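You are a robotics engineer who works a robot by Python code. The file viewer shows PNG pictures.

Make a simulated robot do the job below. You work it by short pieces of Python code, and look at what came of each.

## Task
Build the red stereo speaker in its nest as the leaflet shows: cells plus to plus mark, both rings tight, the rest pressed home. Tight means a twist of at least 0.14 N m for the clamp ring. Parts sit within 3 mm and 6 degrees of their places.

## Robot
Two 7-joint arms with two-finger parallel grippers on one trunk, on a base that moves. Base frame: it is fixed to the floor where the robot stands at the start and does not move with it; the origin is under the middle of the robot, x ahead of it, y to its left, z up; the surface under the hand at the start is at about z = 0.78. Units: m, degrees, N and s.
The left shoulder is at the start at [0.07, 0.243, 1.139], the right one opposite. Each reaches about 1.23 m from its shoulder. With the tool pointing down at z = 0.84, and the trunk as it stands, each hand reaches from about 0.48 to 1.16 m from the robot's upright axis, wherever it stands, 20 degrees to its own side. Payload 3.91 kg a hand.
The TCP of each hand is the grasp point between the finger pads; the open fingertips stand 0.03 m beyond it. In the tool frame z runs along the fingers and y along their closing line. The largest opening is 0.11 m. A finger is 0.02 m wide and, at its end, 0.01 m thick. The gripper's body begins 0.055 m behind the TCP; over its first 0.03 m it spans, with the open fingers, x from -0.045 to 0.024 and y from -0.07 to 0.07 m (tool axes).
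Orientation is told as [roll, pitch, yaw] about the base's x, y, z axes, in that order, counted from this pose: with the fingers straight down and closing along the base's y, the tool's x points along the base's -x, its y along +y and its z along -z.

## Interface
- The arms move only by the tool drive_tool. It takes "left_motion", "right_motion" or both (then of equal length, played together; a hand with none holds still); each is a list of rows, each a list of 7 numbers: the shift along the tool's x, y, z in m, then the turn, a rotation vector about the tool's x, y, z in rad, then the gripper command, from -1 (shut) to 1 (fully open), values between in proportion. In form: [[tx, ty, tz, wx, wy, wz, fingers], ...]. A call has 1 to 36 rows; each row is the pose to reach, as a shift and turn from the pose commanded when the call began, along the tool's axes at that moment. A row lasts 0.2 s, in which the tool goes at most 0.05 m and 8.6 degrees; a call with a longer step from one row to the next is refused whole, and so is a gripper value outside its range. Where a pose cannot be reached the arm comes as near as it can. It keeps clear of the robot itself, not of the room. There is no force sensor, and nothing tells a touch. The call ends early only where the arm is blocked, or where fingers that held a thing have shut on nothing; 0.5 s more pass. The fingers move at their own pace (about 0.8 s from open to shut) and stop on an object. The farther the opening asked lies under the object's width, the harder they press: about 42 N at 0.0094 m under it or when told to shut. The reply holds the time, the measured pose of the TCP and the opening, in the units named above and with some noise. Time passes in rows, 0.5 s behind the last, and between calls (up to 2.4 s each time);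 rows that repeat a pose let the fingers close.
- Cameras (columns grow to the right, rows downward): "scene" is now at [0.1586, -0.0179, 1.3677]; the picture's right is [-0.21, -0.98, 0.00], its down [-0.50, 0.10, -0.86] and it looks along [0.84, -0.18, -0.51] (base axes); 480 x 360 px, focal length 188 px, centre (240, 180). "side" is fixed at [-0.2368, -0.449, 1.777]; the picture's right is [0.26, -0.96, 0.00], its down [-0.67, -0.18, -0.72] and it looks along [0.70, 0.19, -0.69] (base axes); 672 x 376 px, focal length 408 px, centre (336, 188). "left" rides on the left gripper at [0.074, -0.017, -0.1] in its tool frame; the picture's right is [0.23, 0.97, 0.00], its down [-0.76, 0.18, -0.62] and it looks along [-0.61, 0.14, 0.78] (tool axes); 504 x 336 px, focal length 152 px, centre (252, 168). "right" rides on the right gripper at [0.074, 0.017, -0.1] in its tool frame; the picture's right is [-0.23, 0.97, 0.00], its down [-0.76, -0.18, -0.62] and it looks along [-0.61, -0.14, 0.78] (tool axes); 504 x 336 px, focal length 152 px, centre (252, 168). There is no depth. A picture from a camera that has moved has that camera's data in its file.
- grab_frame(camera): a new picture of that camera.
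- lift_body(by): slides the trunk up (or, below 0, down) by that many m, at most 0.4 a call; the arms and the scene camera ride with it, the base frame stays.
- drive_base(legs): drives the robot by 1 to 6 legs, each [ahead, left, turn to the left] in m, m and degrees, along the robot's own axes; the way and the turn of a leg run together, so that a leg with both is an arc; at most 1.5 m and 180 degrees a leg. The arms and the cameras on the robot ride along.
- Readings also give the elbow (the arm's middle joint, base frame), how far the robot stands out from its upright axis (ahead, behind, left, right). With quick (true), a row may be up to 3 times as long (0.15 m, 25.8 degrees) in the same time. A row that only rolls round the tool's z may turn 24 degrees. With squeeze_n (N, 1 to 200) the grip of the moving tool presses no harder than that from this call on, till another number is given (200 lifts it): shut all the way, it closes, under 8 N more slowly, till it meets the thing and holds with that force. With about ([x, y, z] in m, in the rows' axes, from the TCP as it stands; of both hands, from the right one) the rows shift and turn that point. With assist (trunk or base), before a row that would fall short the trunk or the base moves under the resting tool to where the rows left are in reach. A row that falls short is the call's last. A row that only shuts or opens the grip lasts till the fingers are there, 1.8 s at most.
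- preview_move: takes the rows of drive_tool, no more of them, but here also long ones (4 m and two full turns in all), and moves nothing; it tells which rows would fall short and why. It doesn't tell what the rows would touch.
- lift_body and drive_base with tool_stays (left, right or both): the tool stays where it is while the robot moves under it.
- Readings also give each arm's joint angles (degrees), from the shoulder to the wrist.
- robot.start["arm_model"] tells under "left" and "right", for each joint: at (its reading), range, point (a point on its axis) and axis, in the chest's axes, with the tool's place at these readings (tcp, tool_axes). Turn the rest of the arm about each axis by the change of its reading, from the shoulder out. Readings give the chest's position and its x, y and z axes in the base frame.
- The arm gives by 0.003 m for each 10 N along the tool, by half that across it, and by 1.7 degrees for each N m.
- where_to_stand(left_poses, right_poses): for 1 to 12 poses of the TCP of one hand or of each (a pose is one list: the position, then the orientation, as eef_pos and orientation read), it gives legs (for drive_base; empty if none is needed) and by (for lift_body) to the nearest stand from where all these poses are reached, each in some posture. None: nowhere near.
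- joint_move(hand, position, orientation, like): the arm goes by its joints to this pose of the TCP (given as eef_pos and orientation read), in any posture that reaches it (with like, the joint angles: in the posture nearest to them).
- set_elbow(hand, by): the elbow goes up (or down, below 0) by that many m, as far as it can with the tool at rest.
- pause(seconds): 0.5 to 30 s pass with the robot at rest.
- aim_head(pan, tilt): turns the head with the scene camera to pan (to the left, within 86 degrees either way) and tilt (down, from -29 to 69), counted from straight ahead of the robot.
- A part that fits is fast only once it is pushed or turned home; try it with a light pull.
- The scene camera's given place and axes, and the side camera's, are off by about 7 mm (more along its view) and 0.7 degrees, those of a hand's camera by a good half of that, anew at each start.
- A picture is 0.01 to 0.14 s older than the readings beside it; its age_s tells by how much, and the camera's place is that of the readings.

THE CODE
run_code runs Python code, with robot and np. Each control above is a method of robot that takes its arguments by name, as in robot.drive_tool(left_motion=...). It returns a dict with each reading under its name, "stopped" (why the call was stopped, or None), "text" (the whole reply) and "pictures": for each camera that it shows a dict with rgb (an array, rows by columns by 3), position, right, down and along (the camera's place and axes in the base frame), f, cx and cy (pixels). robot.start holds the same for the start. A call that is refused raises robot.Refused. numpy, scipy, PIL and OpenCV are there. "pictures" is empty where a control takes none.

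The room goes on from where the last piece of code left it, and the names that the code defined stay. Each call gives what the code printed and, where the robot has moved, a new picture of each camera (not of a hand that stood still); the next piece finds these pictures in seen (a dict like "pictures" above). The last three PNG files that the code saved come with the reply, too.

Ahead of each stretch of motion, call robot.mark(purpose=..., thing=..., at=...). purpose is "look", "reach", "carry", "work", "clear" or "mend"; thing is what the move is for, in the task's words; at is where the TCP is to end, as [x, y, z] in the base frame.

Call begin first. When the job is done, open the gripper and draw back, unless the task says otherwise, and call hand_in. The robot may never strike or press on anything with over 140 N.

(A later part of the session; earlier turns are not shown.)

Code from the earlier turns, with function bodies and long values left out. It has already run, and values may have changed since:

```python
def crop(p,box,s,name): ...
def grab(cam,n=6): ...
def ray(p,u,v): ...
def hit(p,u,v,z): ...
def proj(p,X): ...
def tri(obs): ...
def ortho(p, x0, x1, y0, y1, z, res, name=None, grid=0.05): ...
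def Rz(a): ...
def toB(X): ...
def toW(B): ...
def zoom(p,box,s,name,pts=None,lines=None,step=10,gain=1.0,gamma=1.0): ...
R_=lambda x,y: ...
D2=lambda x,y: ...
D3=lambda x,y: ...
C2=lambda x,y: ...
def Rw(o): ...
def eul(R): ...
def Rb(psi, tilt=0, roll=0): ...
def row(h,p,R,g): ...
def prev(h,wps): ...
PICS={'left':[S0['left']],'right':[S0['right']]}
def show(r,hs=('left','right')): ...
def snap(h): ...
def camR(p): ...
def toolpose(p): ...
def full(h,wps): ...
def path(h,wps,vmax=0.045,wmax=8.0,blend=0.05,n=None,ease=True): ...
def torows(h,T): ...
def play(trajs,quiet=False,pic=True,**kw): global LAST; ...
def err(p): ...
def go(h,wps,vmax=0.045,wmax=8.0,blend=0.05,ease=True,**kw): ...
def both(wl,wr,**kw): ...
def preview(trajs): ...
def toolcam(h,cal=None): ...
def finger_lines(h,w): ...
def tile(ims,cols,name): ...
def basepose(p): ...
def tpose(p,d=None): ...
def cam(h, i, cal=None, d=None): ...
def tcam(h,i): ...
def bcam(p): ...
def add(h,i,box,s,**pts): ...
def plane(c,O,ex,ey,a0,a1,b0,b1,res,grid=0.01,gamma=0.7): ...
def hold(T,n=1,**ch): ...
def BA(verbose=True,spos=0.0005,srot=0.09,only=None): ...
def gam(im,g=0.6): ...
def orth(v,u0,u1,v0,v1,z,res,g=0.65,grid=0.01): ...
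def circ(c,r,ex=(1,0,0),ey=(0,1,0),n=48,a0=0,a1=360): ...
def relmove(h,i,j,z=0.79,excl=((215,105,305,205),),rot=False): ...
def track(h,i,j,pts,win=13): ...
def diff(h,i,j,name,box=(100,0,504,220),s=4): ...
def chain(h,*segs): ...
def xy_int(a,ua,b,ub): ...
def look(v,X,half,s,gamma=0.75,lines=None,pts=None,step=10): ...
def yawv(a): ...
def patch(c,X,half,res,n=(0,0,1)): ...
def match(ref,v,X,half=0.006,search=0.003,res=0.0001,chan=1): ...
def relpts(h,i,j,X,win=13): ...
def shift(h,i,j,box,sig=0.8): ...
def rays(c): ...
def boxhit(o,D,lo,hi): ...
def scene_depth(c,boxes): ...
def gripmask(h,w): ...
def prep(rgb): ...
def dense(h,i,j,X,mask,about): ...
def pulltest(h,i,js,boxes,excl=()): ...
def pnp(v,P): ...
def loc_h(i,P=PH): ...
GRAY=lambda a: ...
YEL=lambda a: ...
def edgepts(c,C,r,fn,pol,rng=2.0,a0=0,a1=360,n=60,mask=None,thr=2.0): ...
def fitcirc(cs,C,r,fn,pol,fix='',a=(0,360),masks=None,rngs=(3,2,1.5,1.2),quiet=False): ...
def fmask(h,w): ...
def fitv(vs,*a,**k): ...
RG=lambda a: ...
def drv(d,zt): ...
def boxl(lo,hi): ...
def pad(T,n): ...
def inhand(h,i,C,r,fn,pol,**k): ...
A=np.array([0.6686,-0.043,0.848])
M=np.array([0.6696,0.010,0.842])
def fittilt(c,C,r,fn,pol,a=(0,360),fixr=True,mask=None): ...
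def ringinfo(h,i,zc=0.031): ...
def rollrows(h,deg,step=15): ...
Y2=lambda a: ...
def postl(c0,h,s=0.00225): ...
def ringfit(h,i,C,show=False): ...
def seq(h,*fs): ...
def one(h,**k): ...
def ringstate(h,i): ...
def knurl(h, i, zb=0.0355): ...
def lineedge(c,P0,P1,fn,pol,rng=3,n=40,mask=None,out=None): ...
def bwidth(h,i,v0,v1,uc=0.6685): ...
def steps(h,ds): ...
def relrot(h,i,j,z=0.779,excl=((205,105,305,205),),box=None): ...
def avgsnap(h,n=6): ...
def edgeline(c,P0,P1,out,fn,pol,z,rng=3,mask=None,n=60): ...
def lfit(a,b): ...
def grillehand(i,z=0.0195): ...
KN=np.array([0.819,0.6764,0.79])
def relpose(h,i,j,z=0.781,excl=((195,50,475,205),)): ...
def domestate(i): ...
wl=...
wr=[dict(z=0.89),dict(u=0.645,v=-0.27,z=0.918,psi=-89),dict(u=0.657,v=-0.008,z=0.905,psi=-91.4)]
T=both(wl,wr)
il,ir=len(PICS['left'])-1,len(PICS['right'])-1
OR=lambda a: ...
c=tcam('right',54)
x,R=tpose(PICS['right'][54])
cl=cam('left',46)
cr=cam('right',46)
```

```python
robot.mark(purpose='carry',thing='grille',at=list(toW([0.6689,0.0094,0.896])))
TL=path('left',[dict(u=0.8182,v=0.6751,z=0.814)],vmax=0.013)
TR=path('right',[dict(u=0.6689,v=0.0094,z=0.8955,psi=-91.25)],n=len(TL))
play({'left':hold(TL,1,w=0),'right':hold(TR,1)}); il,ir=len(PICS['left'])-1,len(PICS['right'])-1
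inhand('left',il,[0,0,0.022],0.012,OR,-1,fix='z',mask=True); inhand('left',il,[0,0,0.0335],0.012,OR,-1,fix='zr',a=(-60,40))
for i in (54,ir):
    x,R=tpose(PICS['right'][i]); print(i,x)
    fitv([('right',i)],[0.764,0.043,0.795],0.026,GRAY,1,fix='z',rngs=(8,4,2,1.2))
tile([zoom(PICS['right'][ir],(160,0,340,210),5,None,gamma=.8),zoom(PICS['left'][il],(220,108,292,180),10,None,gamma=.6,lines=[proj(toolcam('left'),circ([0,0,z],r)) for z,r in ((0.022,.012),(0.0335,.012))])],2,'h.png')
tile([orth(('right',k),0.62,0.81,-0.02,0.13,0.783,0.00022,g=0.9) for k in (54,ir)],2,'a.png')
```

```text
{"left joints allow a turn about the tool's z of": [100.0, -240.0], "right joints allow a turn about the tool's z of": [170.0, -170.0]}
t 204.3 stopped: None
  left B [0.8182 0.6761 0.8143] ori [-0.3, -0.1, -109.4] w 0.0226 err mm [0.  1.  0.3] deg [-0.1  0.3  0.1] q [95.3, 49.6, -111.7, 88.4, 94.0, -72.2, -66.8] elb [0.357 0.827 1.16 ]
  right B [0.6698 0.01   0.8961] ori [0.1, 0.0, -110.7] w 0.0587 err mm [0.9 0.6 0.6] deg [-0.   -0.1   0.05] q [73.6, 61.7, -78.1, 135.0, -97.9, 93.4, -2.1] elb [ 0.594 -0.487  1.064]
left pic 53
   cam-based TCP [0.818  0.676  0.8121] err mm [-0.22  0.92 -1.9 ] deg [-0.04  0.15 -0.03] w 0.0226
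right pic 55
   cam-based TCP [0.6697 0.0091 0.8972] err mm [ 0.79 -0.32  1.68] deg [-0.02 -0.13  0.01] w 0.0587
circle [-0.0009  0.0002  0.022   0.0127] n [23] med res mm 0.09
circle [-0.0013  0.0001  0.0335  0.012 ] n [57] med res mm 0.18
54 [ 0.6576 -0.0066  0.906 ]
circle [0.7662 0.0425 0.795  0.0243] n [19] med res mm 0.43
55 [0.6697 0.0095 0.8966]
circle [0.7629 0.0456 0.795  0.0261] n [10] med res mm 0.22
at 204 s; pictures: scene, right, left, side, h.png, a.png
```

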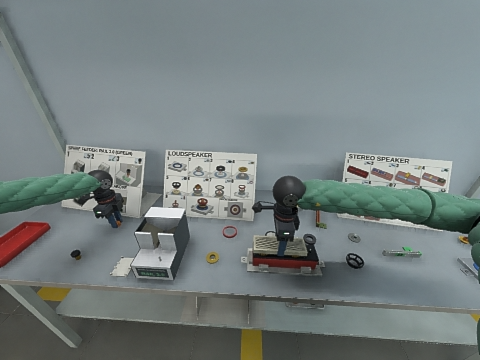

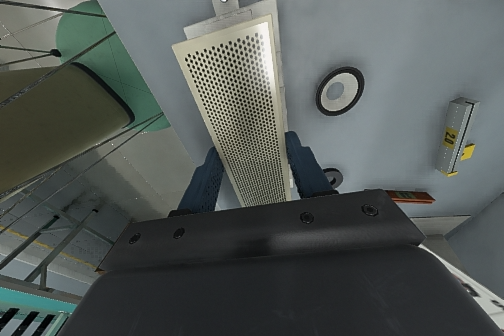

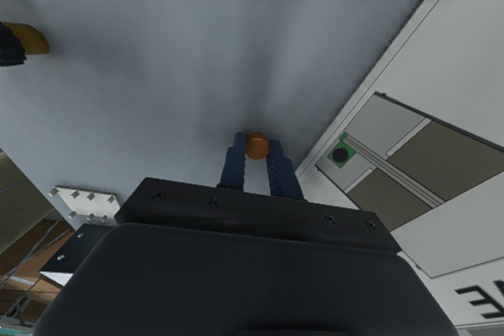

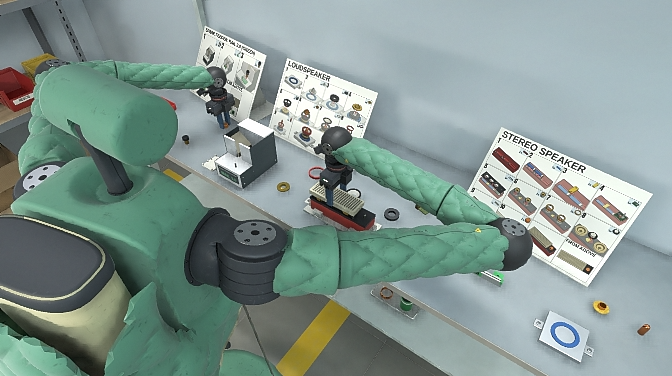

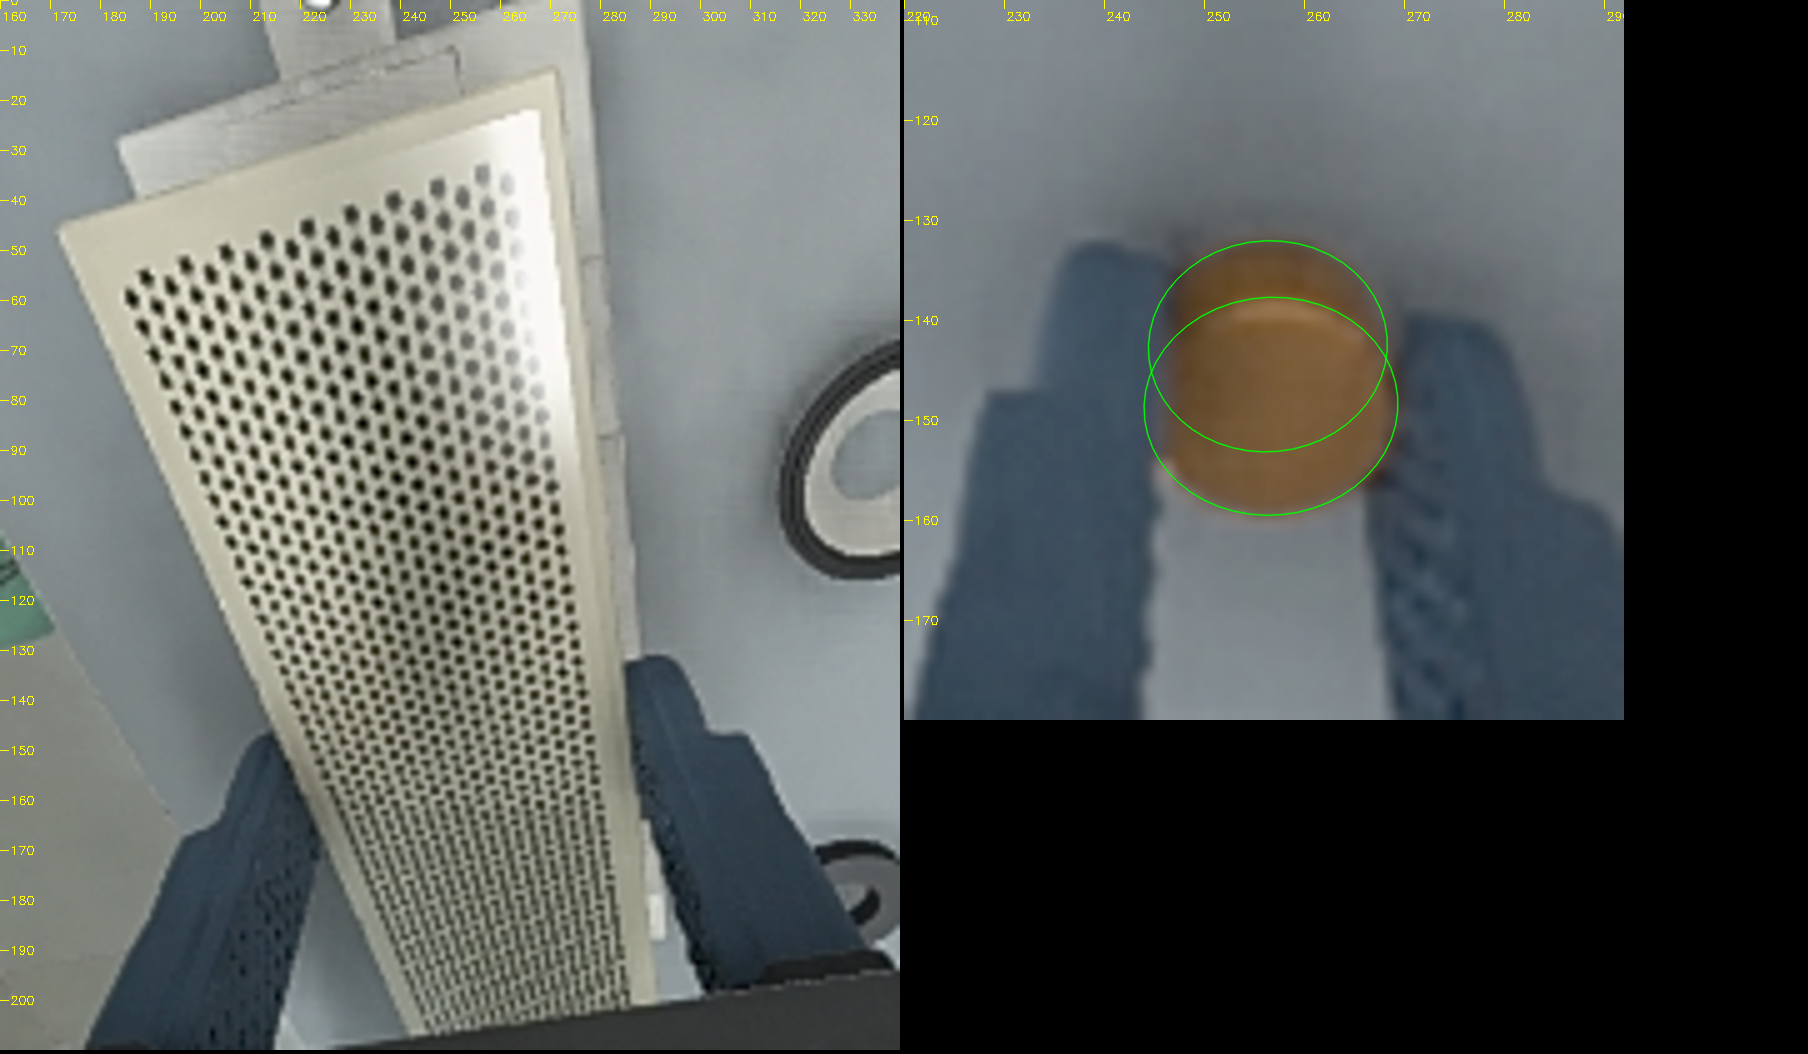

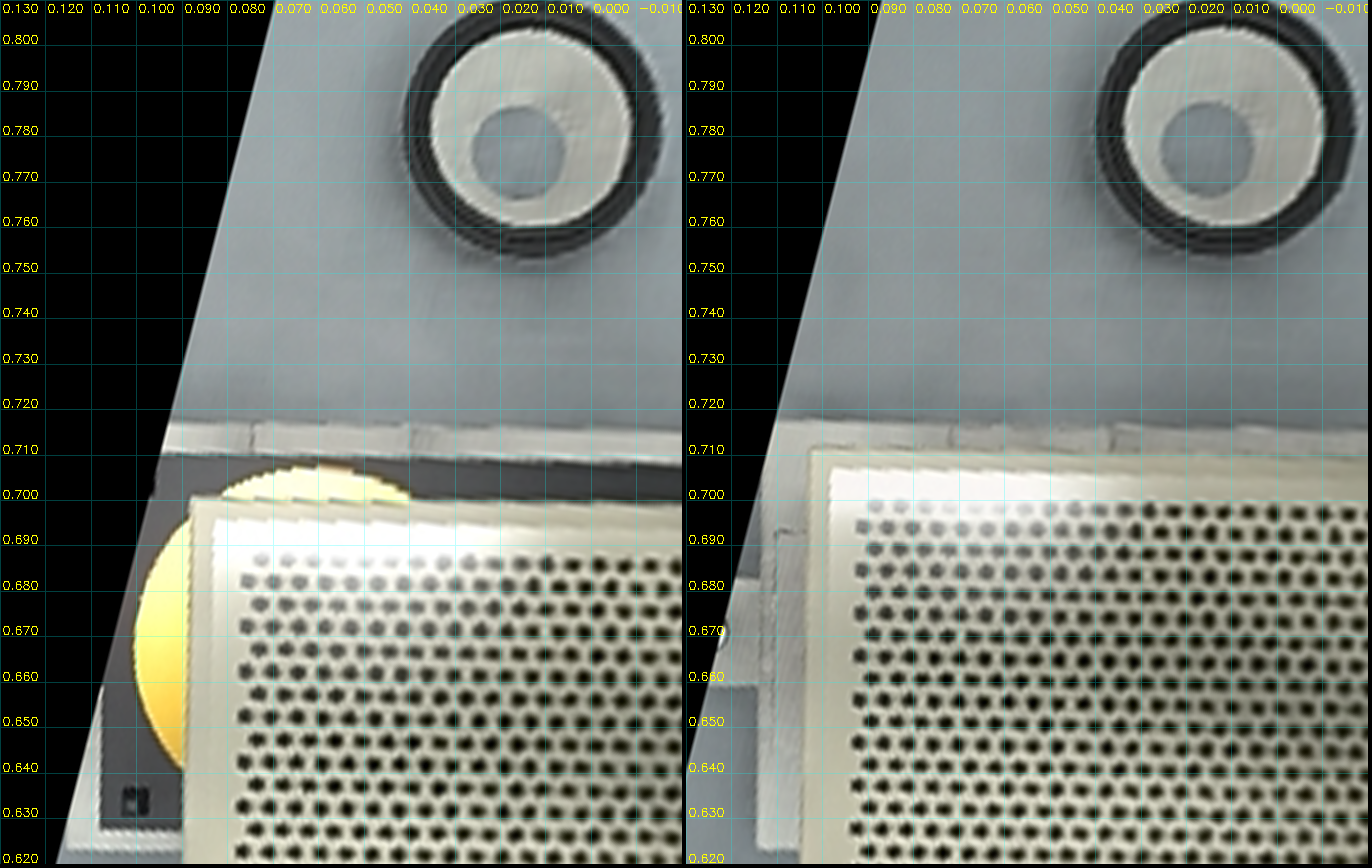

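```python
def avgside(name,n=8):
    ps=[robot.grab_frame(camera=name)['pictures'][name] for _ in range(n)]
    p=dict(ps[-1]); p['rgb']=np.mean([q['rgb'].astype(float) for q in ps],0).round().astype(np.uint8); return bcam(p)
robot.mark(purpose='carry',thing='grille',at=list(toW([0.6691,0.0097,0.879])))
go('right',[dict(u=0.6691,v=0.0097,z=0.893),dict(z=0.8775)],vmax=0.0036,ease=False,blend=0.001); ir=len(PICS['right'])-1
grillehand(55); grillehand(ir); print(tpose(PICS['right'][ir])[0])
relmove('right',55,ir,excl=((165,0,300,205),))
sc=avgside('scene',4); sd=avgside('side',4); SD0,SC0=sd,sc
tile([look(sc,M,42,11,gamma=.8)[200:720],look(sd,M,42,11,gamma=.8)[100:860]],1,'a.png')
```

```text
{"right joints allow a turn about the tool's z of": [170.0, -170.0]}
t 205.7 stopped: None
  right B [0.67   0.0088 0.8798] ori [0.2, 0.0, -110.7] w 0.0587 err mm [ 0.9 -0.9  2.3] deg [-0.   -0.2   0.05] q [72.3, 61.7, -78.8, 134.8, -99.7, 92.5, -2.3] elb [ 0.593 -0.491  1.056]
right pic 56
   cam-based TCP [0.6701 0.0086 0.8809] err mm [ 1.04 -1.12  3.45] deg [ 0.01 -0.11 -0.  ] w 0.0587
grille top z 20.96 y -0.51 slopes deg [-0.1  -0.07  0.15] end x 84.87
grille top z 21.0 y -0.44 slopes deg [-0.16 -0.05 -0.07] end x 84.94
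[0.6701 0.0087 0.8804]
   seen move mm [ -0.    -0.38 -15.7 ] n 54 med res 0.37
cam (236, 206, 320, 290) 11
cam (295, 162, 379, 246) 11
at 206 s; pictures: scene, right, side, a.png
```

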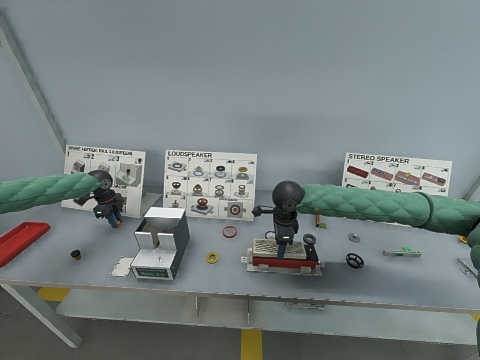

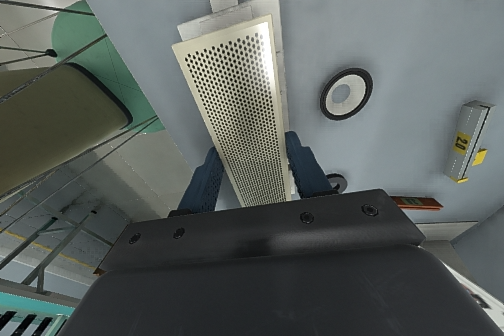

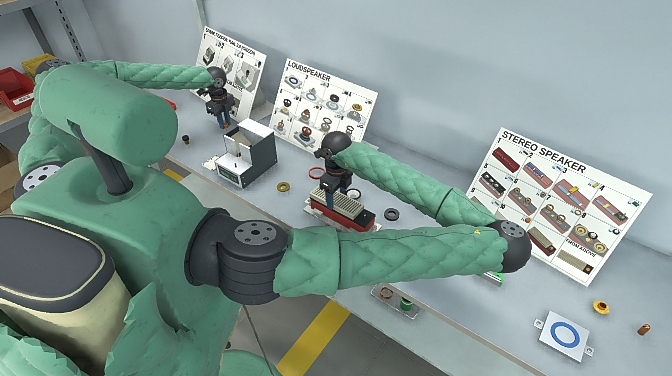

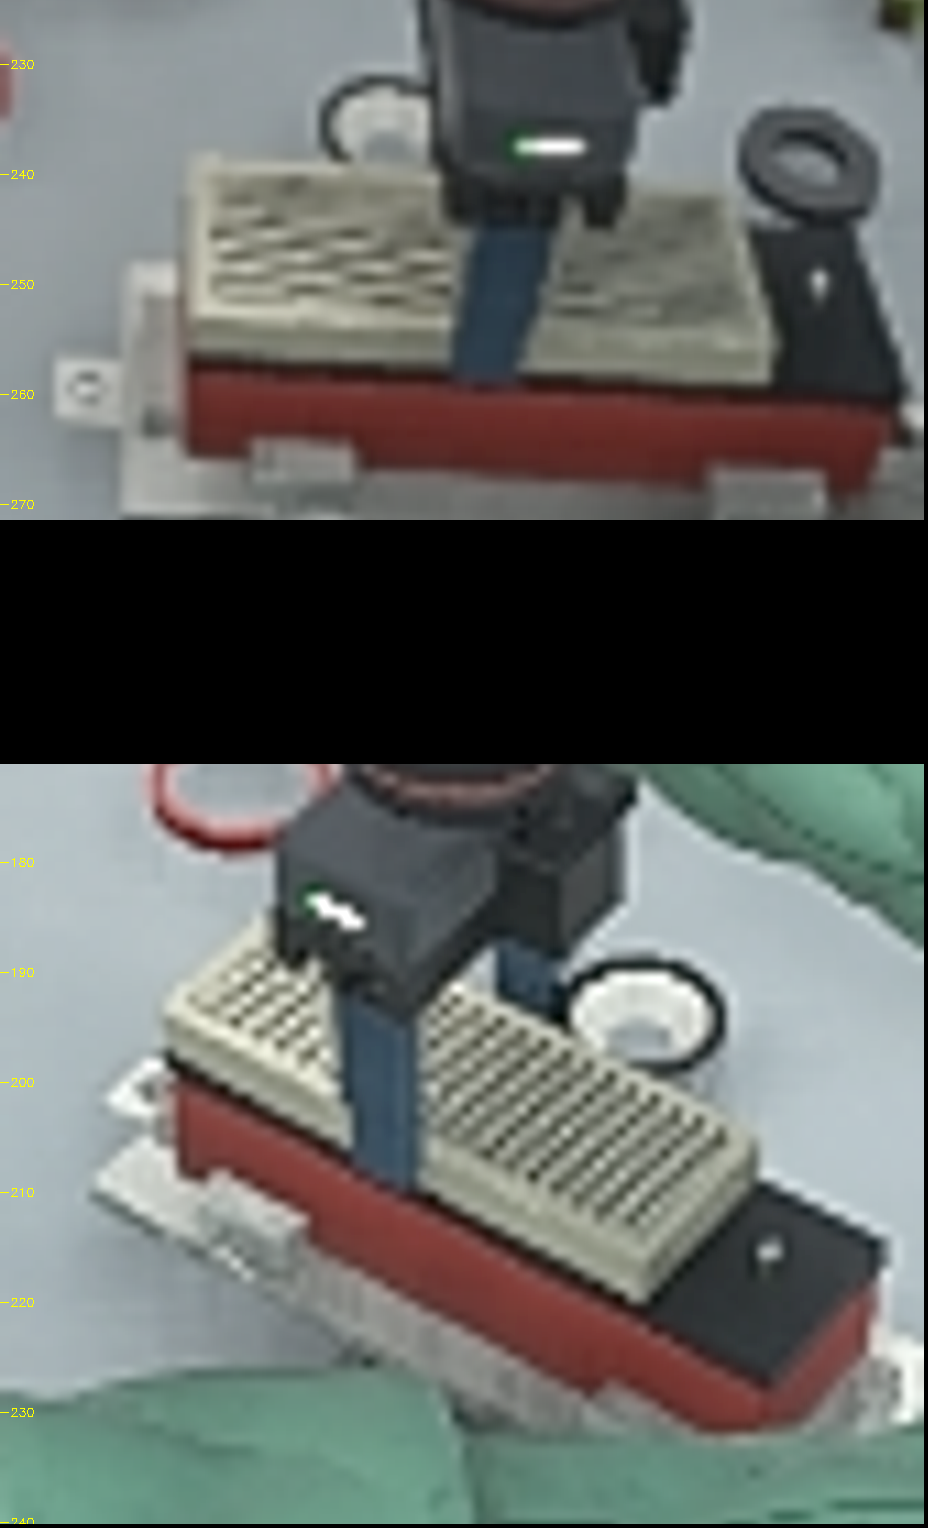

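```python
robot.mark(purpose='work',thing='grille',at=list(toW([0.6691,0.0097,0.879])))
go('right',[dict(z=0.868)],vmax=0.0035,ease=False); i1=len(PICS['right'])-1; grillehand(i1); relmove('right',ir,i1,excl=((165,0,300,205),))
SD1=avgside('side',6); SC1_=avgside('scene',6)
go('right',[dict(z=0.8832)],vmax=0.005,ease=False); i2=len(PICS['right'])-1; grillehand(i2); relmove('right',i1,i2,excl=((165,0,300,205),))
SD2=avgside('side',6); SC2_=avgside('scene',6)
PICS['tmp']=[SD1,SD2,SC1_,SC2_]
print('side: housing right end',shift('tmp',0,1,(362,212,378,232)),'housing front',shift('tmp',0,1,(338,219,356,226)),'grille end',shift('tmp',0,1,(350,200,366,208)),'cone',shift('tmp',0,1,(352,186,364,198)))
print('scene: housing right end',shift('tmp',2,3,(307,246,322,263)),'grille',shift('tmp',2,3,(250,236,264,246)),'tab',shift('tmp',2,3,(238,254,250,266)))
print('per mm up: side',proj(SD1,A+[0,-.06,.001])-proj(SD1,A+[0,-.06,0]),'scene',proj(SC1_,A+[0,-.06,.001])-proj(SC1_,A+[0,-.06,0]))
tile([diff('tmp',0,1,None,(295,170,390,245),9),diff('tmp',2,3,None,(235,215,330,280),9)],1,'a.png'); del PICS['tmp']
```

```text
{"right joints allow a turn about the tool's z of": [170.0, -170.0]}
t 206.8 stopped: None
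  right B [0.67   0.0088 0.8796] ori [0.2, 0.0, -110.7] w 0.0587 err mm [ 0.9 -0.9 11.6] deg [-0.   -0.2   0.05] q [72.7, 61.6, -79.7, 134.4, -99.8, 92.0, -2.5] elb [ 0.594 -0.486  1.063]
right pic 57
   cam-based TCP [0.6701 0.0086 0.8808] err mm [ 1.02 -1.07 12.84] deg [-0.06 -0.12  0.01] w 0.0587
grille top z 20.94 y -0.49 slopes deg [-0.06 -0.07 -0.01] end x 84.91
   seen move mm [-0.11  0.12  0.23] n 58 med res 0.06
{"right joints allow a turn about the tool's z of": [170.0, -170.0]}
t 207.8 stopped: None
  right B [0.6695 0.0105 0.8812] ori [0.0, -0.5, -110.7] w 0.0587 err mm [ 0.4  0.8 -2. ] deg [-0.5   0.01  0.05] q [73.0, 61.5, -79.4, 134.7, -99.3, 92.7, -2.2] elb [ 0.595 -0.486  1.062]
right pic 58
   cam-based TCP [0.6699 0.0083 0.8816] err mm [ 0.78 -1.37 -1.64] deg [-0.41  0.12 -0.01] w 0.0587
grille top z 20.91 y -0.45 slopes deg [-0.14 -0.07  0.05] end x 84.89
   seen move mm [ 0.12 -0.07  0.93] n 56 med res 0.14
side: housing right end [ 0.01 -0.44] housing front [ 0.09 -0.52] grille end [-0.36 -0.72] cone [-0.01 -0.  ]
scene: housing right end [ 0.41 -0.75] grille [ 0.33 -0.23] tab [0.04 0.07]
per mm up: side [ 0.0174 -0.2196] scene [ 0.0593 -0.2001]
at 208 s; pictures: scene, side, a.png
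```

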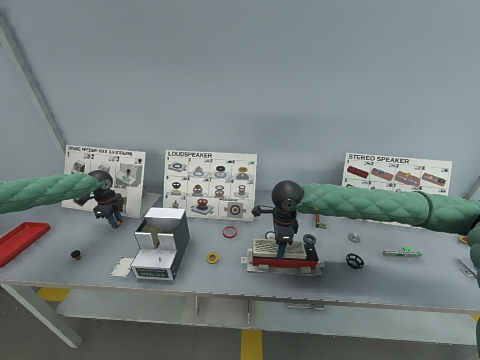

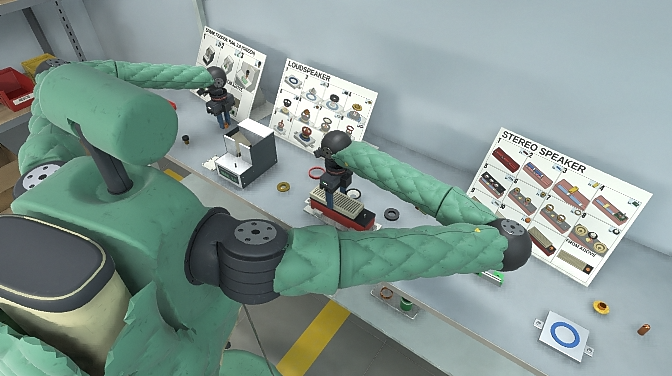

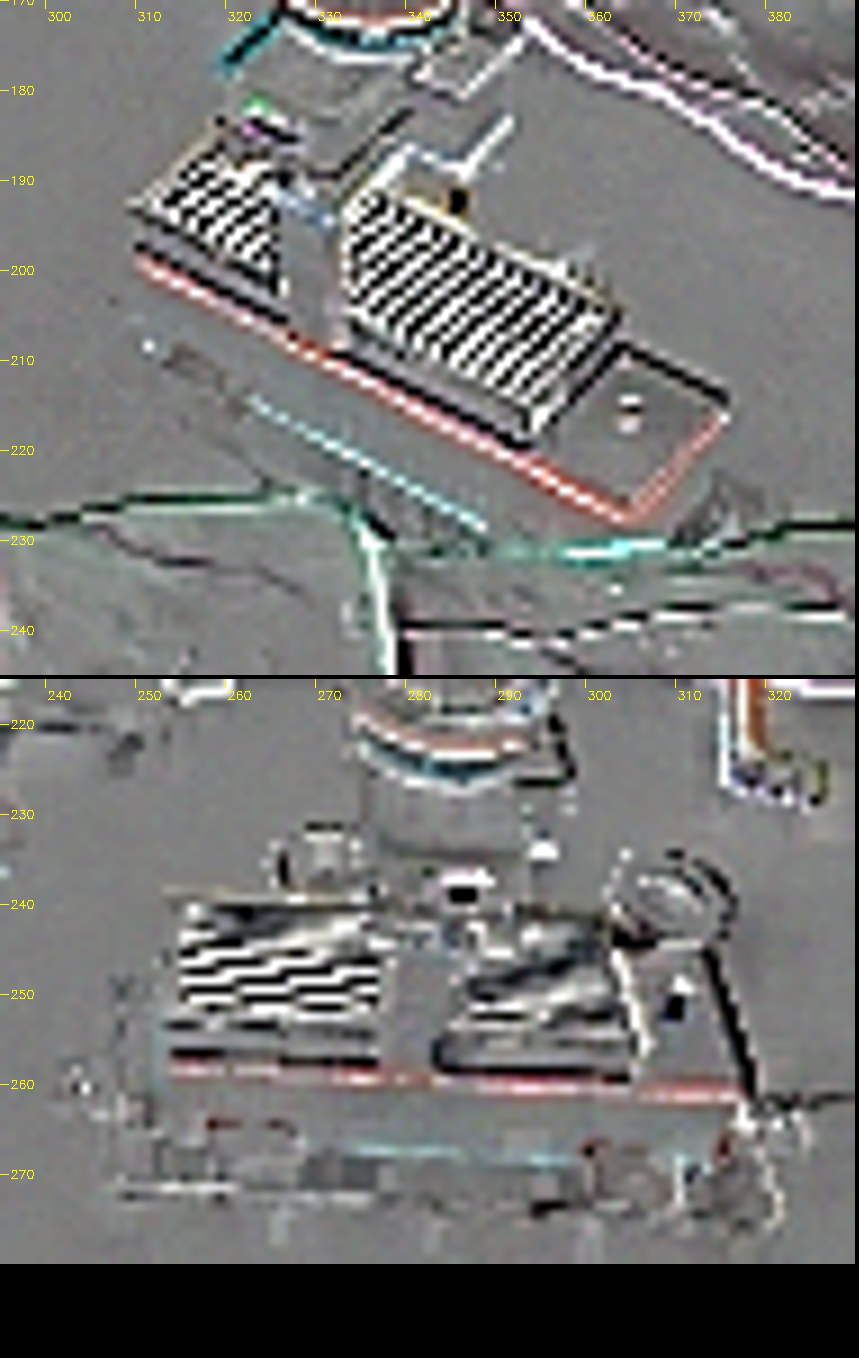

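```python
robot.mark(purpose='clear',thing='grille',at=list(toW([0.6691,0.0097,0.8795])))
play({'right':seq('right',lambda:one('right',z=0.879),lambda:one('right',w=0.078))}); ir=len(PICS['right'])-1; grillehand(ir)
wl=[dict(z=0.90),dict(u=0.80,v=0.58,z=1.0),dict(u=0.74,v=0.26,z=1.0),dict(u=0.672,v=-0.078,z=0.93),dict(u=0.6683,v=-0.0975,z=0.902)]
wr=[dict(z=0.945),dict(u=0.66,v=-0.42,z=0.98)]
TL=path('left',wl); TR=pad(path('right',wr,vmax=0.04),len(TL)); T={'left':TL,'right':TR}
r=robot.preview_move(**{h+'_motion':torows(h,t) for h,t in T.items()}); print(r['text'],len(TL)); print(TL[:7,:3].round(3))
if 'every row' in r['text']:
    robot.mark(purpose='carry',thing='knob',at=list(toW([0.6683,-0.0975,0.902])))
    play(T); il=len(PICS['left'])-1
    x,R=tpose(PICS['left'][il]); print(x)
    zoom(PICS['left'][il],(205,70,315,185),9,'a.png',gamma=.6)
```

```text
{"right joints allow a turn about the tool's z of": [170.0, -170.0]}
t 209.1 stopped: None
  right B [0.6704 0.0096 0.8785] ori [0.1, 0.0, -110.7] w 0.0781 err mm [ 1.3 -0.1 -0.5] deg [-0.   -0.1   0.05] q [72.6, 61.6, -79.5, 134.6, -99.7, 92.1, -2.3] elb [ 0.592 -0.488  1.062]
right pic 59
   cam-based TCP [0.6693 0.0101 0.879 ] err mm [0.23 0.38 0.  ] deg [ 0.01  0.04 -0.02] w 0.0781
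grille top z 19.78 y -0.52 slopes deg [ 0.08 -0.07 -0.08] end x 83.9
every row is in reach 23
[[0.818 0.675 0.829]
 [0.818 0.675 0.86 ]
 [0.816 0.665 0.902]
 [0.811 0.64  0.937]
 [0.806 0.609 0.969]
 [0.799 0.573 0.992]
 [0.791 0.531 1.   ]]
{"left joints allow a turn about the tool's z of": [170.0, -180.0], "right joints allow a turn about the tool's z of": [230.0, -110.0]}
t 214.8 stopped: None
  left B [ 0.667  -0.0954  0.9006] ori [-0.3, -0.1, -109.4] w 0.0226 err mm [-1.3  2.1 -1.4] deg [-0.1  0.3  0.1] q [101.5, -6.9, -103.8, 100.0, 98.7, -72.9, -0.1] elb [0.622 0.387 1.237]
  right B [ 0.661  -0.4202  0.9793] ori [0.1, 0.1, -110.7] w 0.0781 err mm [ 1.  -0.2 -0.7] deg [ 0.1  -0.1   0.05] q [77.2, 108.5, -75.4, 126.4, -85.7, 89.3, -55.9] elb [ 0.212 -0.656  1.176]
left pic 54
   cam-based TCP [ 0.6678 -0.096   0.9021] err mm [-0.52  1.5   0.06] deg [0.14 0.2  0.12] w 0.0226
right pic 60
   cam-based TCP [ 0.6607 -0.4205  0.9807] err mm [ 0.68 -0.52  0.72] deg [ 0.09  0.11 -0.04] w 0.0781
[ 0.6673 -0.0958  0.9014]
at 215 s; pictures: scene, right, left, side, a.png
```

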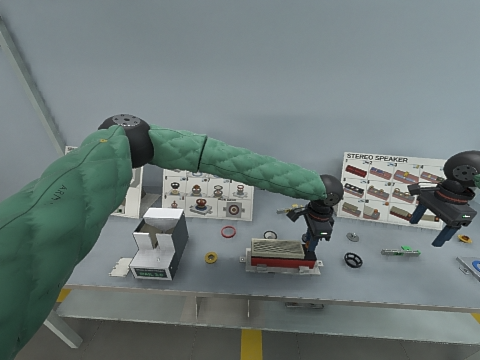

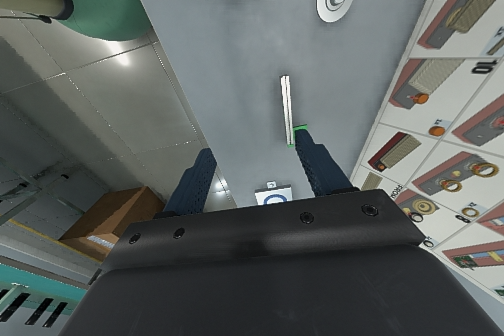

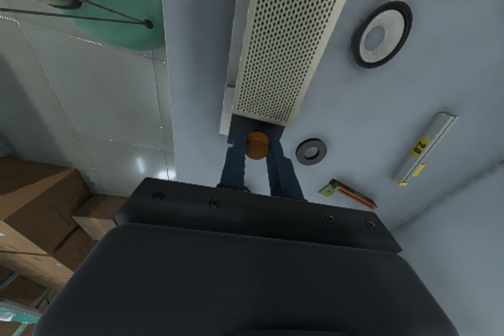

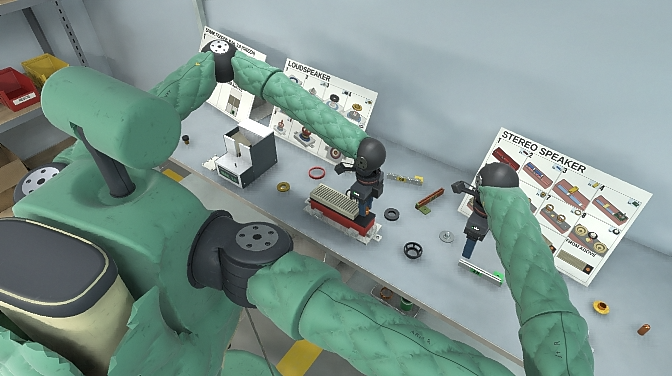

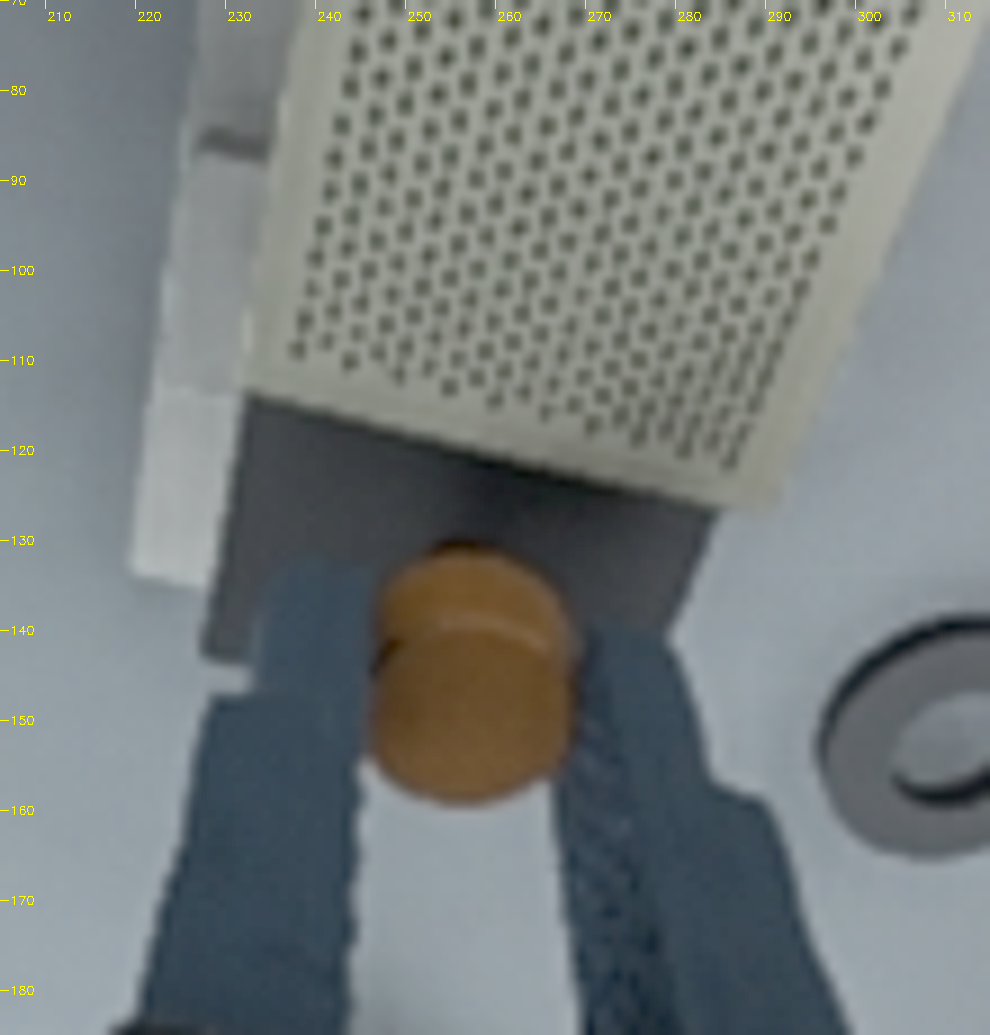

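```python
ims=[]
for hh,i in (('right',46),('right',50),('left',25)):
    c=cam(hh,i); z=0.8438
    Lb=lfit(*(edgeline(c,[0.6975,-0.08],[0.697,-0.112],[1,0],GRAY,1,z)[:,1::-1].T-np.array([[-0.097],[0]])))
    Lf=lfit(*(edgeline(c,[0.6375,-0.08],[0.637,-0.112],[-1,0],GRAY,1,z)[:,1::-1].T-np.array([[-0.097],[0]])))
    Xe=edgeline(c,[0.645,-0.1175],[0.69,-0.1185],[0,-1],GRAY,1,z,4); ve=np.median(Xe[:,1]) if len(Xe) else np.nan
    uc=(Lb[0]+Lf[0])/2
    s=fitv([(hh,i)],[uc,-0.097,0.855],0.003,GRAY,-1,fix='z',quiet=True,rngs=(2,1.5,1.2))
    print(hh,i,'centre u',uc.round(4),'end',round(ve,4),'shaft',s.round(4),'rel',(s[0]-uc).round(4),(s[1]-ve).round(4))
    ims.append(look((hh,i),s[:3],14,16,gamma=.6,lines=[circ(s[:3],s[3]),circ([uc,ve+0.0212,z],0.0045)] if np.isfinite(ve) else None,step=5))
c=tcam('left',54); x,R=tpose(PICS['left'][54])
for z in (0.0566,0.0576,0.0586):
    Xb=edgeline(c,[0.010,0.030],[-0.004,0.030],[0,1],GRAY,1,z,2.5,n=20); Xf=edgeline(c,[0.010,-0.030],[-0.019,-0.0305],[0,-1],GRAY,1,z,2.5,n=30); Xe=edgeline(c,[-0.022,-0.0285],[-0.022,-0.0255],[-1,0],GRAY,1,z,2.5,n=8)
    Xg=edgeline(c,[0.020,-0.025],[0.019,0.022],[-1,0],GRAY,-1,z-0.0155,3,n=30); g=lfit(Xg[:,1],Xg[:,0])
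    yb=np.median(Xb[:,1]-0.02*Xb[:,0]); yf=np.median(Xf[:,1]-0.02*Xf[:,0])
    print(z,'width',(yb-yf).round(4),'centre y',((yb+yf)/2).round(4),'baffle end x',(np.median(Xe[:,0])-0.00054).round(4),'grille end',g.round(4),'hole edge',hit(c,256.3,130.2,z).round(4))
tile(ims,3,'a.png')
for i in (53,54):
    inhand('left',i,[0,0,0.0225],0.012,GRAY,1,fix='zr',a=(130,205)); inhand('left',i,[0,0,0.0338],0.012,lambda a:a[...,0]-a[...,2],-1,fix='zr',a=(-60,40))
```

```text
right 46 centre u 0.6672 end -0.1188 shaft [ 0.6672 -0.0975  0.855   0.0023] rel -0.0 0.0213
('right', 46) (231, 70, 259, 98) 16
right 50 centre u 0.6669 end -0.1196 shaft [ 0.6678 -0.097   0.855   0.0035] rel 0.0009 0.0225
('right', 50) (252, 75, 280, 103) 16
left 25 centre u 0.6671 end nan shaft [ 0.6676 -0.0957  0.855   0.0021] rel 0.0005 nan
('left', 25) (280, 14, 308, 42) 16
0.0566 width 0.0589 centre y 0.0 baffle end x -0.0211 grille end [ 0.0208 -0.0189] hole edge [ 0.0032 -0.0002  0.0566]
0.0576 width 0.0593 centre y 0.0002 baffle end x -0.0217 grille end [ 0.0204 -0.0193] hole edge [ 0.0028 -0.0001  0.0576]
0.0586 width 0.0596 centre y 0.0003 baffle end x -0.0223 grille end [ 0.02   -0.0193] hole edge [0.0024 0.     0.0586]
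circle [-0.0004  0.0004  0.0225  0.012 ] n [60] med res mm 0.12
circle [-0.0003  0.0001  0.0338  0.012 ] n [60] med res mm 0.1
circle [-0.0007  0.0002  0.0225  0.012 ] n [60] med res mm 0.12
circle [0.0004 0.0002 0.0338 0.012 ] n [60] med res mm 0.15
at 215 s; pictures: a.png
```

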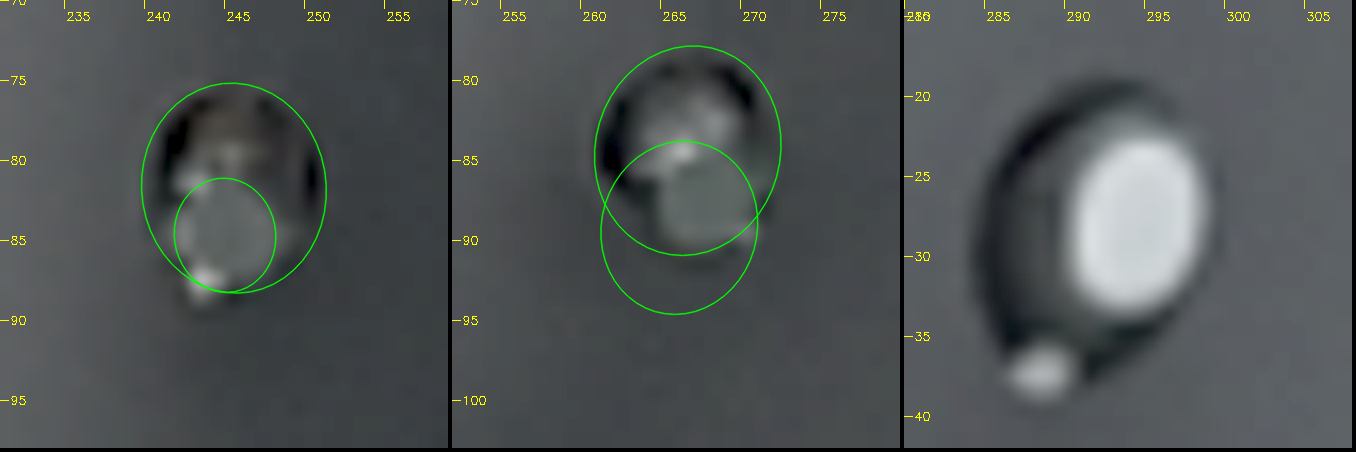

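```python
def knobstate(i):
    c=tcam('left',i); x,R=tpose(PICS['left'][i]); z=x[2]-0.8593
    a=inhand('left',i,[-0.0005,0,0.0225],0.012,lambda a:a[...,0]-a[...,2],-1,fix='ur',a=(130,205),quiet=True)
    b=inhand('left',i,[-0.0005,0,0.0338],0.012,lambda a:a[...,0]-a[...,2],-1,fix='ur',a=(-60,40),quiet=True)
    Xg=edgeline(c,[0.020,-0.025],[0.019,0.022],[-1,0],GRAY,-1,z,3,n=30); g=lfit(Xg[:,1],Xg[:,0])
    print(i,'tcp',x.round(4),'knob top',(a[1:3]*1000).round(2),'bottom',(b[1:3]*1000).round(2),'grille end x',g.round(4))
knobstate(54)
robot.mark(purpose='carry',thing='knob',at=list(toW([0.6682,-0.0976,0.880])))
T=chain('left',([dict(u=0.6682,v=-0.0976,z=0.892)],dict(vmax=0.005,ease=False)),([dict(z=0.880)],dict(vmax=0.003,ease=False)))
play({'left':T}); il=len(PICS['left'])-1; knobstate(il)
sc=avgside('scene',4); sd=avgside('side',4); S=np.array([0.6674,-0.097,0.85])
tile([zoom(PICS['left'][k],(220,108,292,180),10,None,gamma=.6) for k in (il-1,il)]+[look(sc,S,20,18,gamma=.55),look(sd,S,20,18,gamma=.55)],2,'a.png')
```

```text
54 tcp [ 0.6673 -0.0958  0.9014] knob top [ 0.35 22.91] bottom [ 0.49 35.8 ] grille end x [ 0.0204 -0.0193]
{"left joints allow a turn about the tool's z of": [170.0, -180.0]}
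t 216.6 stopped: None
  left B [ 0.6671 -0.0973  0.8794] ori [-0.2, 0.0, -109.4] w 0.0226 err mm [-1.1  0.3 -0.6] deg [-0.   0.2  0.1] q [100.1, -7.4, -105.1, 99.7, 97.2, -72.1, 0.3] elb [0.625 0.384 1.221]
left pic 55
   cam-based TCP [ 0.6676 -0.0973  0.8802] err mm [-0.59  0.26  0.19] deg [0.21 0.14 0.01] w 0.0226
55 tcp [ 0.6674 -0.0974  0.8799] knob top [ 1.35 22.67] bottom [ 0.49 35.83] grille end x [ 0.021  -0.0204]
cam (289, 228, 329, 268) 18
cam (345, 197, 385, 237) 18
at 217 s; pictures: scene, left, side, a.png
```

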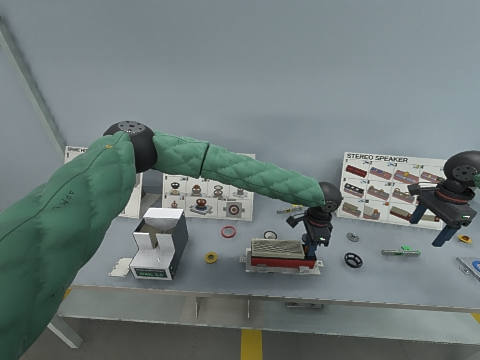

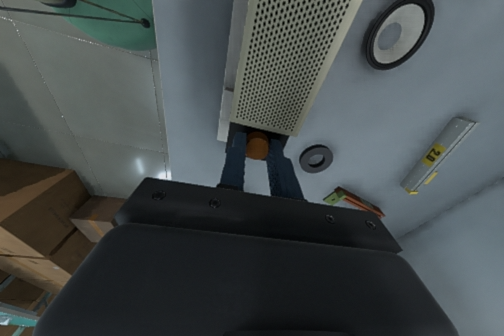

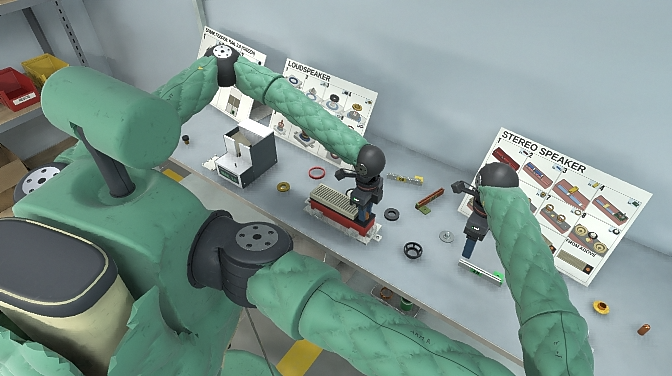

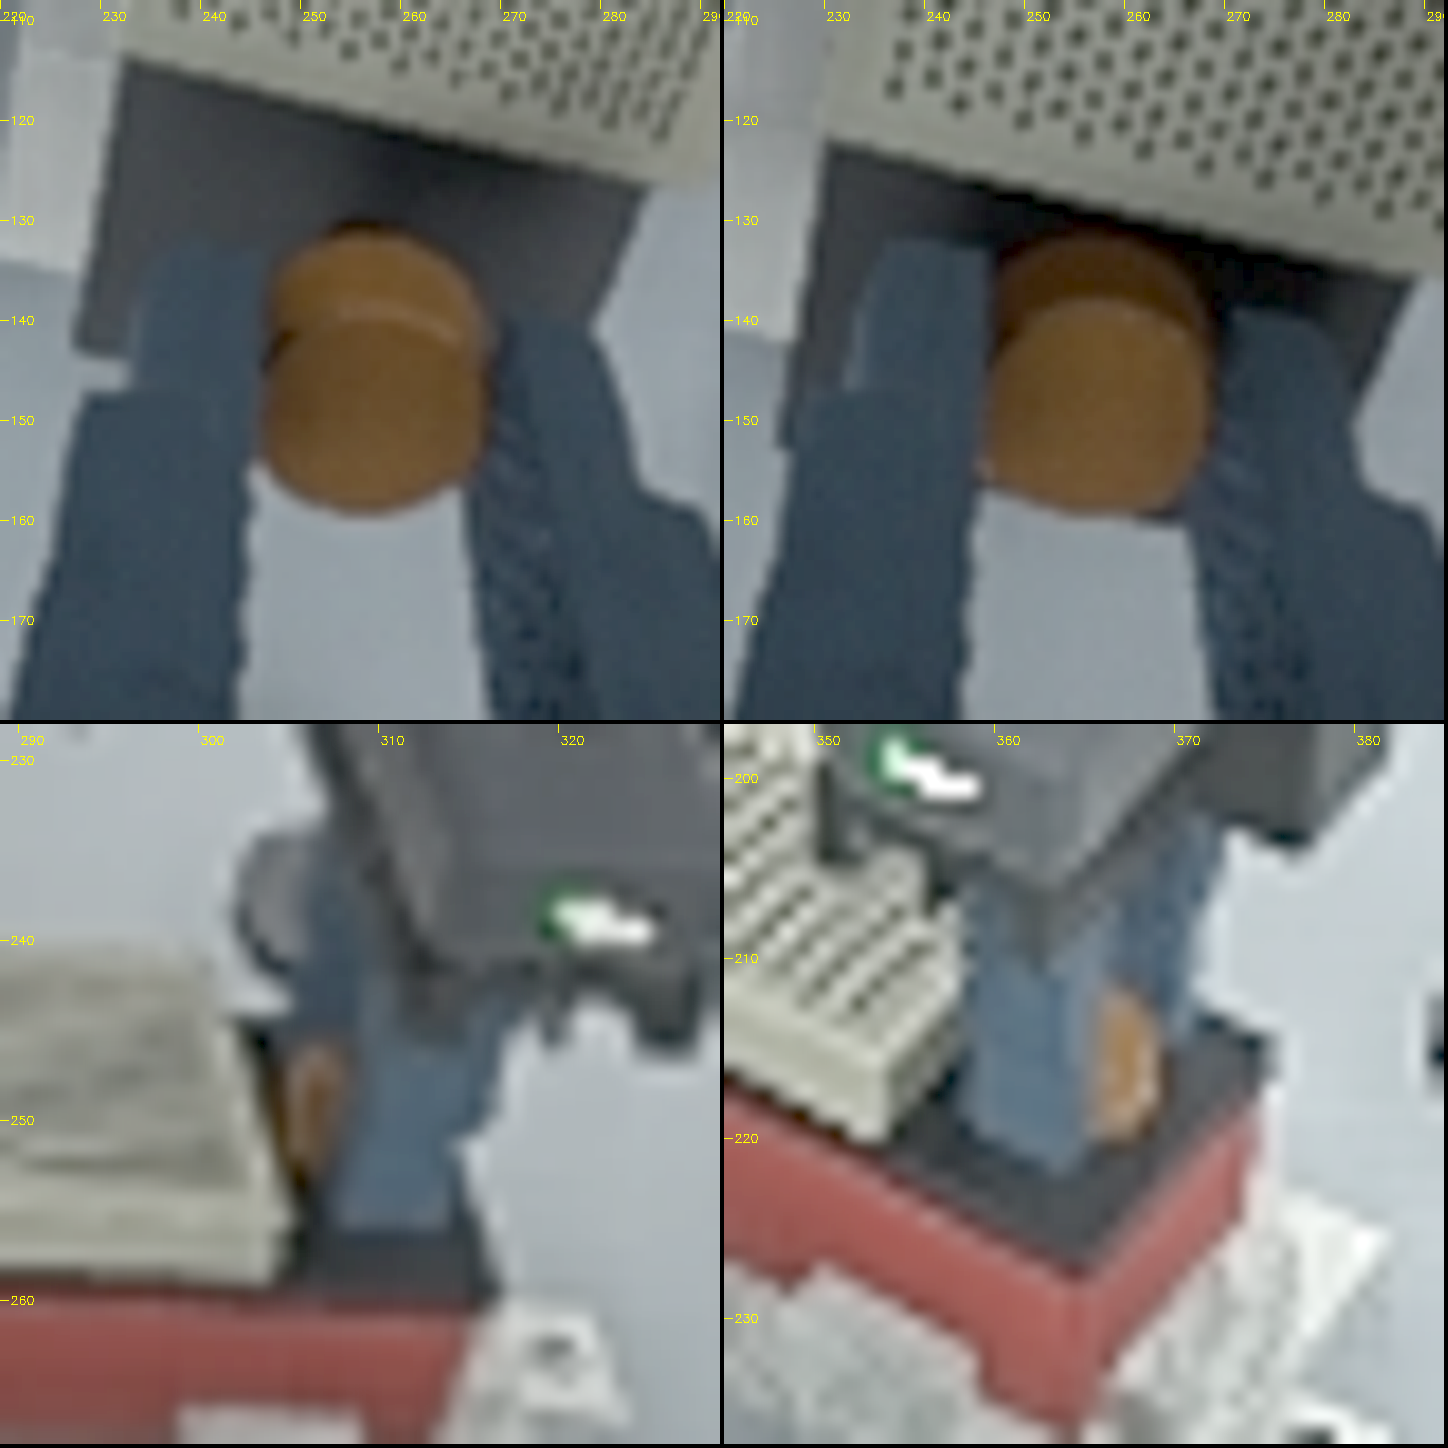

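```python
robot.mark(purpose='work',thing='knob',at=list(toW([0.6682,-0.0976,0.879])))
go('left',[dict(z=0.869)],vmax=0.003,ease=False); i1=len(PICS['left'])-1; knobstate(i1)
EX=((210,0,365,205),)
relmove('left',il,i1,excl=EX); print('grille shift',shift('left',il,i1,(232,112,296,131)))
SD1=avgside('side',6)
zc=tpose(PICS['left'][i1])[0][2]; print(zc)
```

```text
{"left joints allow a turn about the tool's z of": [170.0, -180.0]}
t 217.5 stopped: None
  left B [ 0.6678 -0.0968  0.8774] ori [-0.2, -0.1, -109.4] w 0.0226 err mm [-0.4  0.8  8.4] deg [-0.1  0.2  0.1] q [100.0, -7.6, -105.6, 99.3, 97.1, -71.6, 0.1] elb [0.623 0.382 1.222]
left pic 56
   cam-based TCP [ 0.6665 -0.0975  0.8785] err mm [-1.71  0.07  9.55] deg [0.08 0.16 0.07] w 0.0226
56 tcp [ 0.6671 -0.0973  0.878 ] knob top [ 1.33 22.51] bottom [ 0.52 36.15] grille end x [ 0.0212 -0.0187]
   seen move mm [ 0.08 -0.17 -1.14] n 51 med res 0.13
grille shift [0.02 0.69]
0.8780291499461496
at 218 s; pictures: scene, side
```

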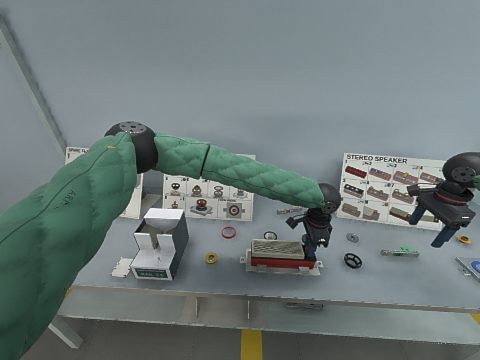

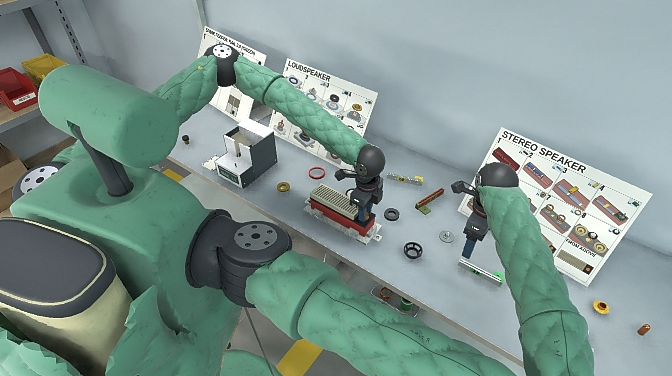

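```python
robot.mark(purpose='work',thing='knob',at=list(toW([0.6682,-0.0976,0.881])))
go('left',[dict(z=0.882)],vmax=0.005,ease=False); i2=len(PICS['left'])-1; knobstate(i2)
relmove('left',i1,i2,excl=EX); print('grille shift',shift('left',i1,i2,(232,112,296,131)),'knob shift',shift('left',i1,i2,(247,134,268,150)))
SD2=avgside('side',6); PICS['tmp']=[SD1,SD2]
print('side: housing right end',shift('tmp',0,1,(358,224,372,232)),'housing left',shift('tmp',0,1,(306,190,318,206)),'knob',shift('tmp',0,1,(363,210,371,221)))
tile([diff('tmp',0,1,None,(295,170,390,245),9),diff('left',i1,i2,None,(200,60,350,180),5.6)],2,'a.png'); del PICS['tmp']
```

```text
{"left joints allow a turn about the tool's z of": [170.0, -180.0]}
t 218.6 stopped: None
  left B [ 0.6689 -0.0971  0.8822] ori [-0.3, -0.1, -109.4] w 0.0226 err mm [0.7 0.5 0.2] deg [-0.1  0.3  0.1] q [100.1, -7.4, -105.2, 99.7, 97.2, -71.8, 0.3] elb [0.623 0.387 1.225]
left pic 57
   cam-based TCP [ 0.6675 -0.0954  0.881 ] err mm [-0.66  2.22 -1.04] deg [0.09 0.09 0.06] w 0.0226
57 tcp [ 0.6681 -0.0963  0.8816] knob top [ 1.22 22.6 ] bottom [ 0.35 35.76] grille end x [ 0.0204 -0.0215]
   seen move mm [0.   0.33 2.41] n 58 med res 0.2
grille shift [-0.68 -0.96] knob shift [ 0.06 -0.13]
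side: housing right end [-0.01  0.01] housing left [ 0.01 -0.01] knob [ 0.14 -0.53]
at 219 s; pictures: scene, side, a.png
```

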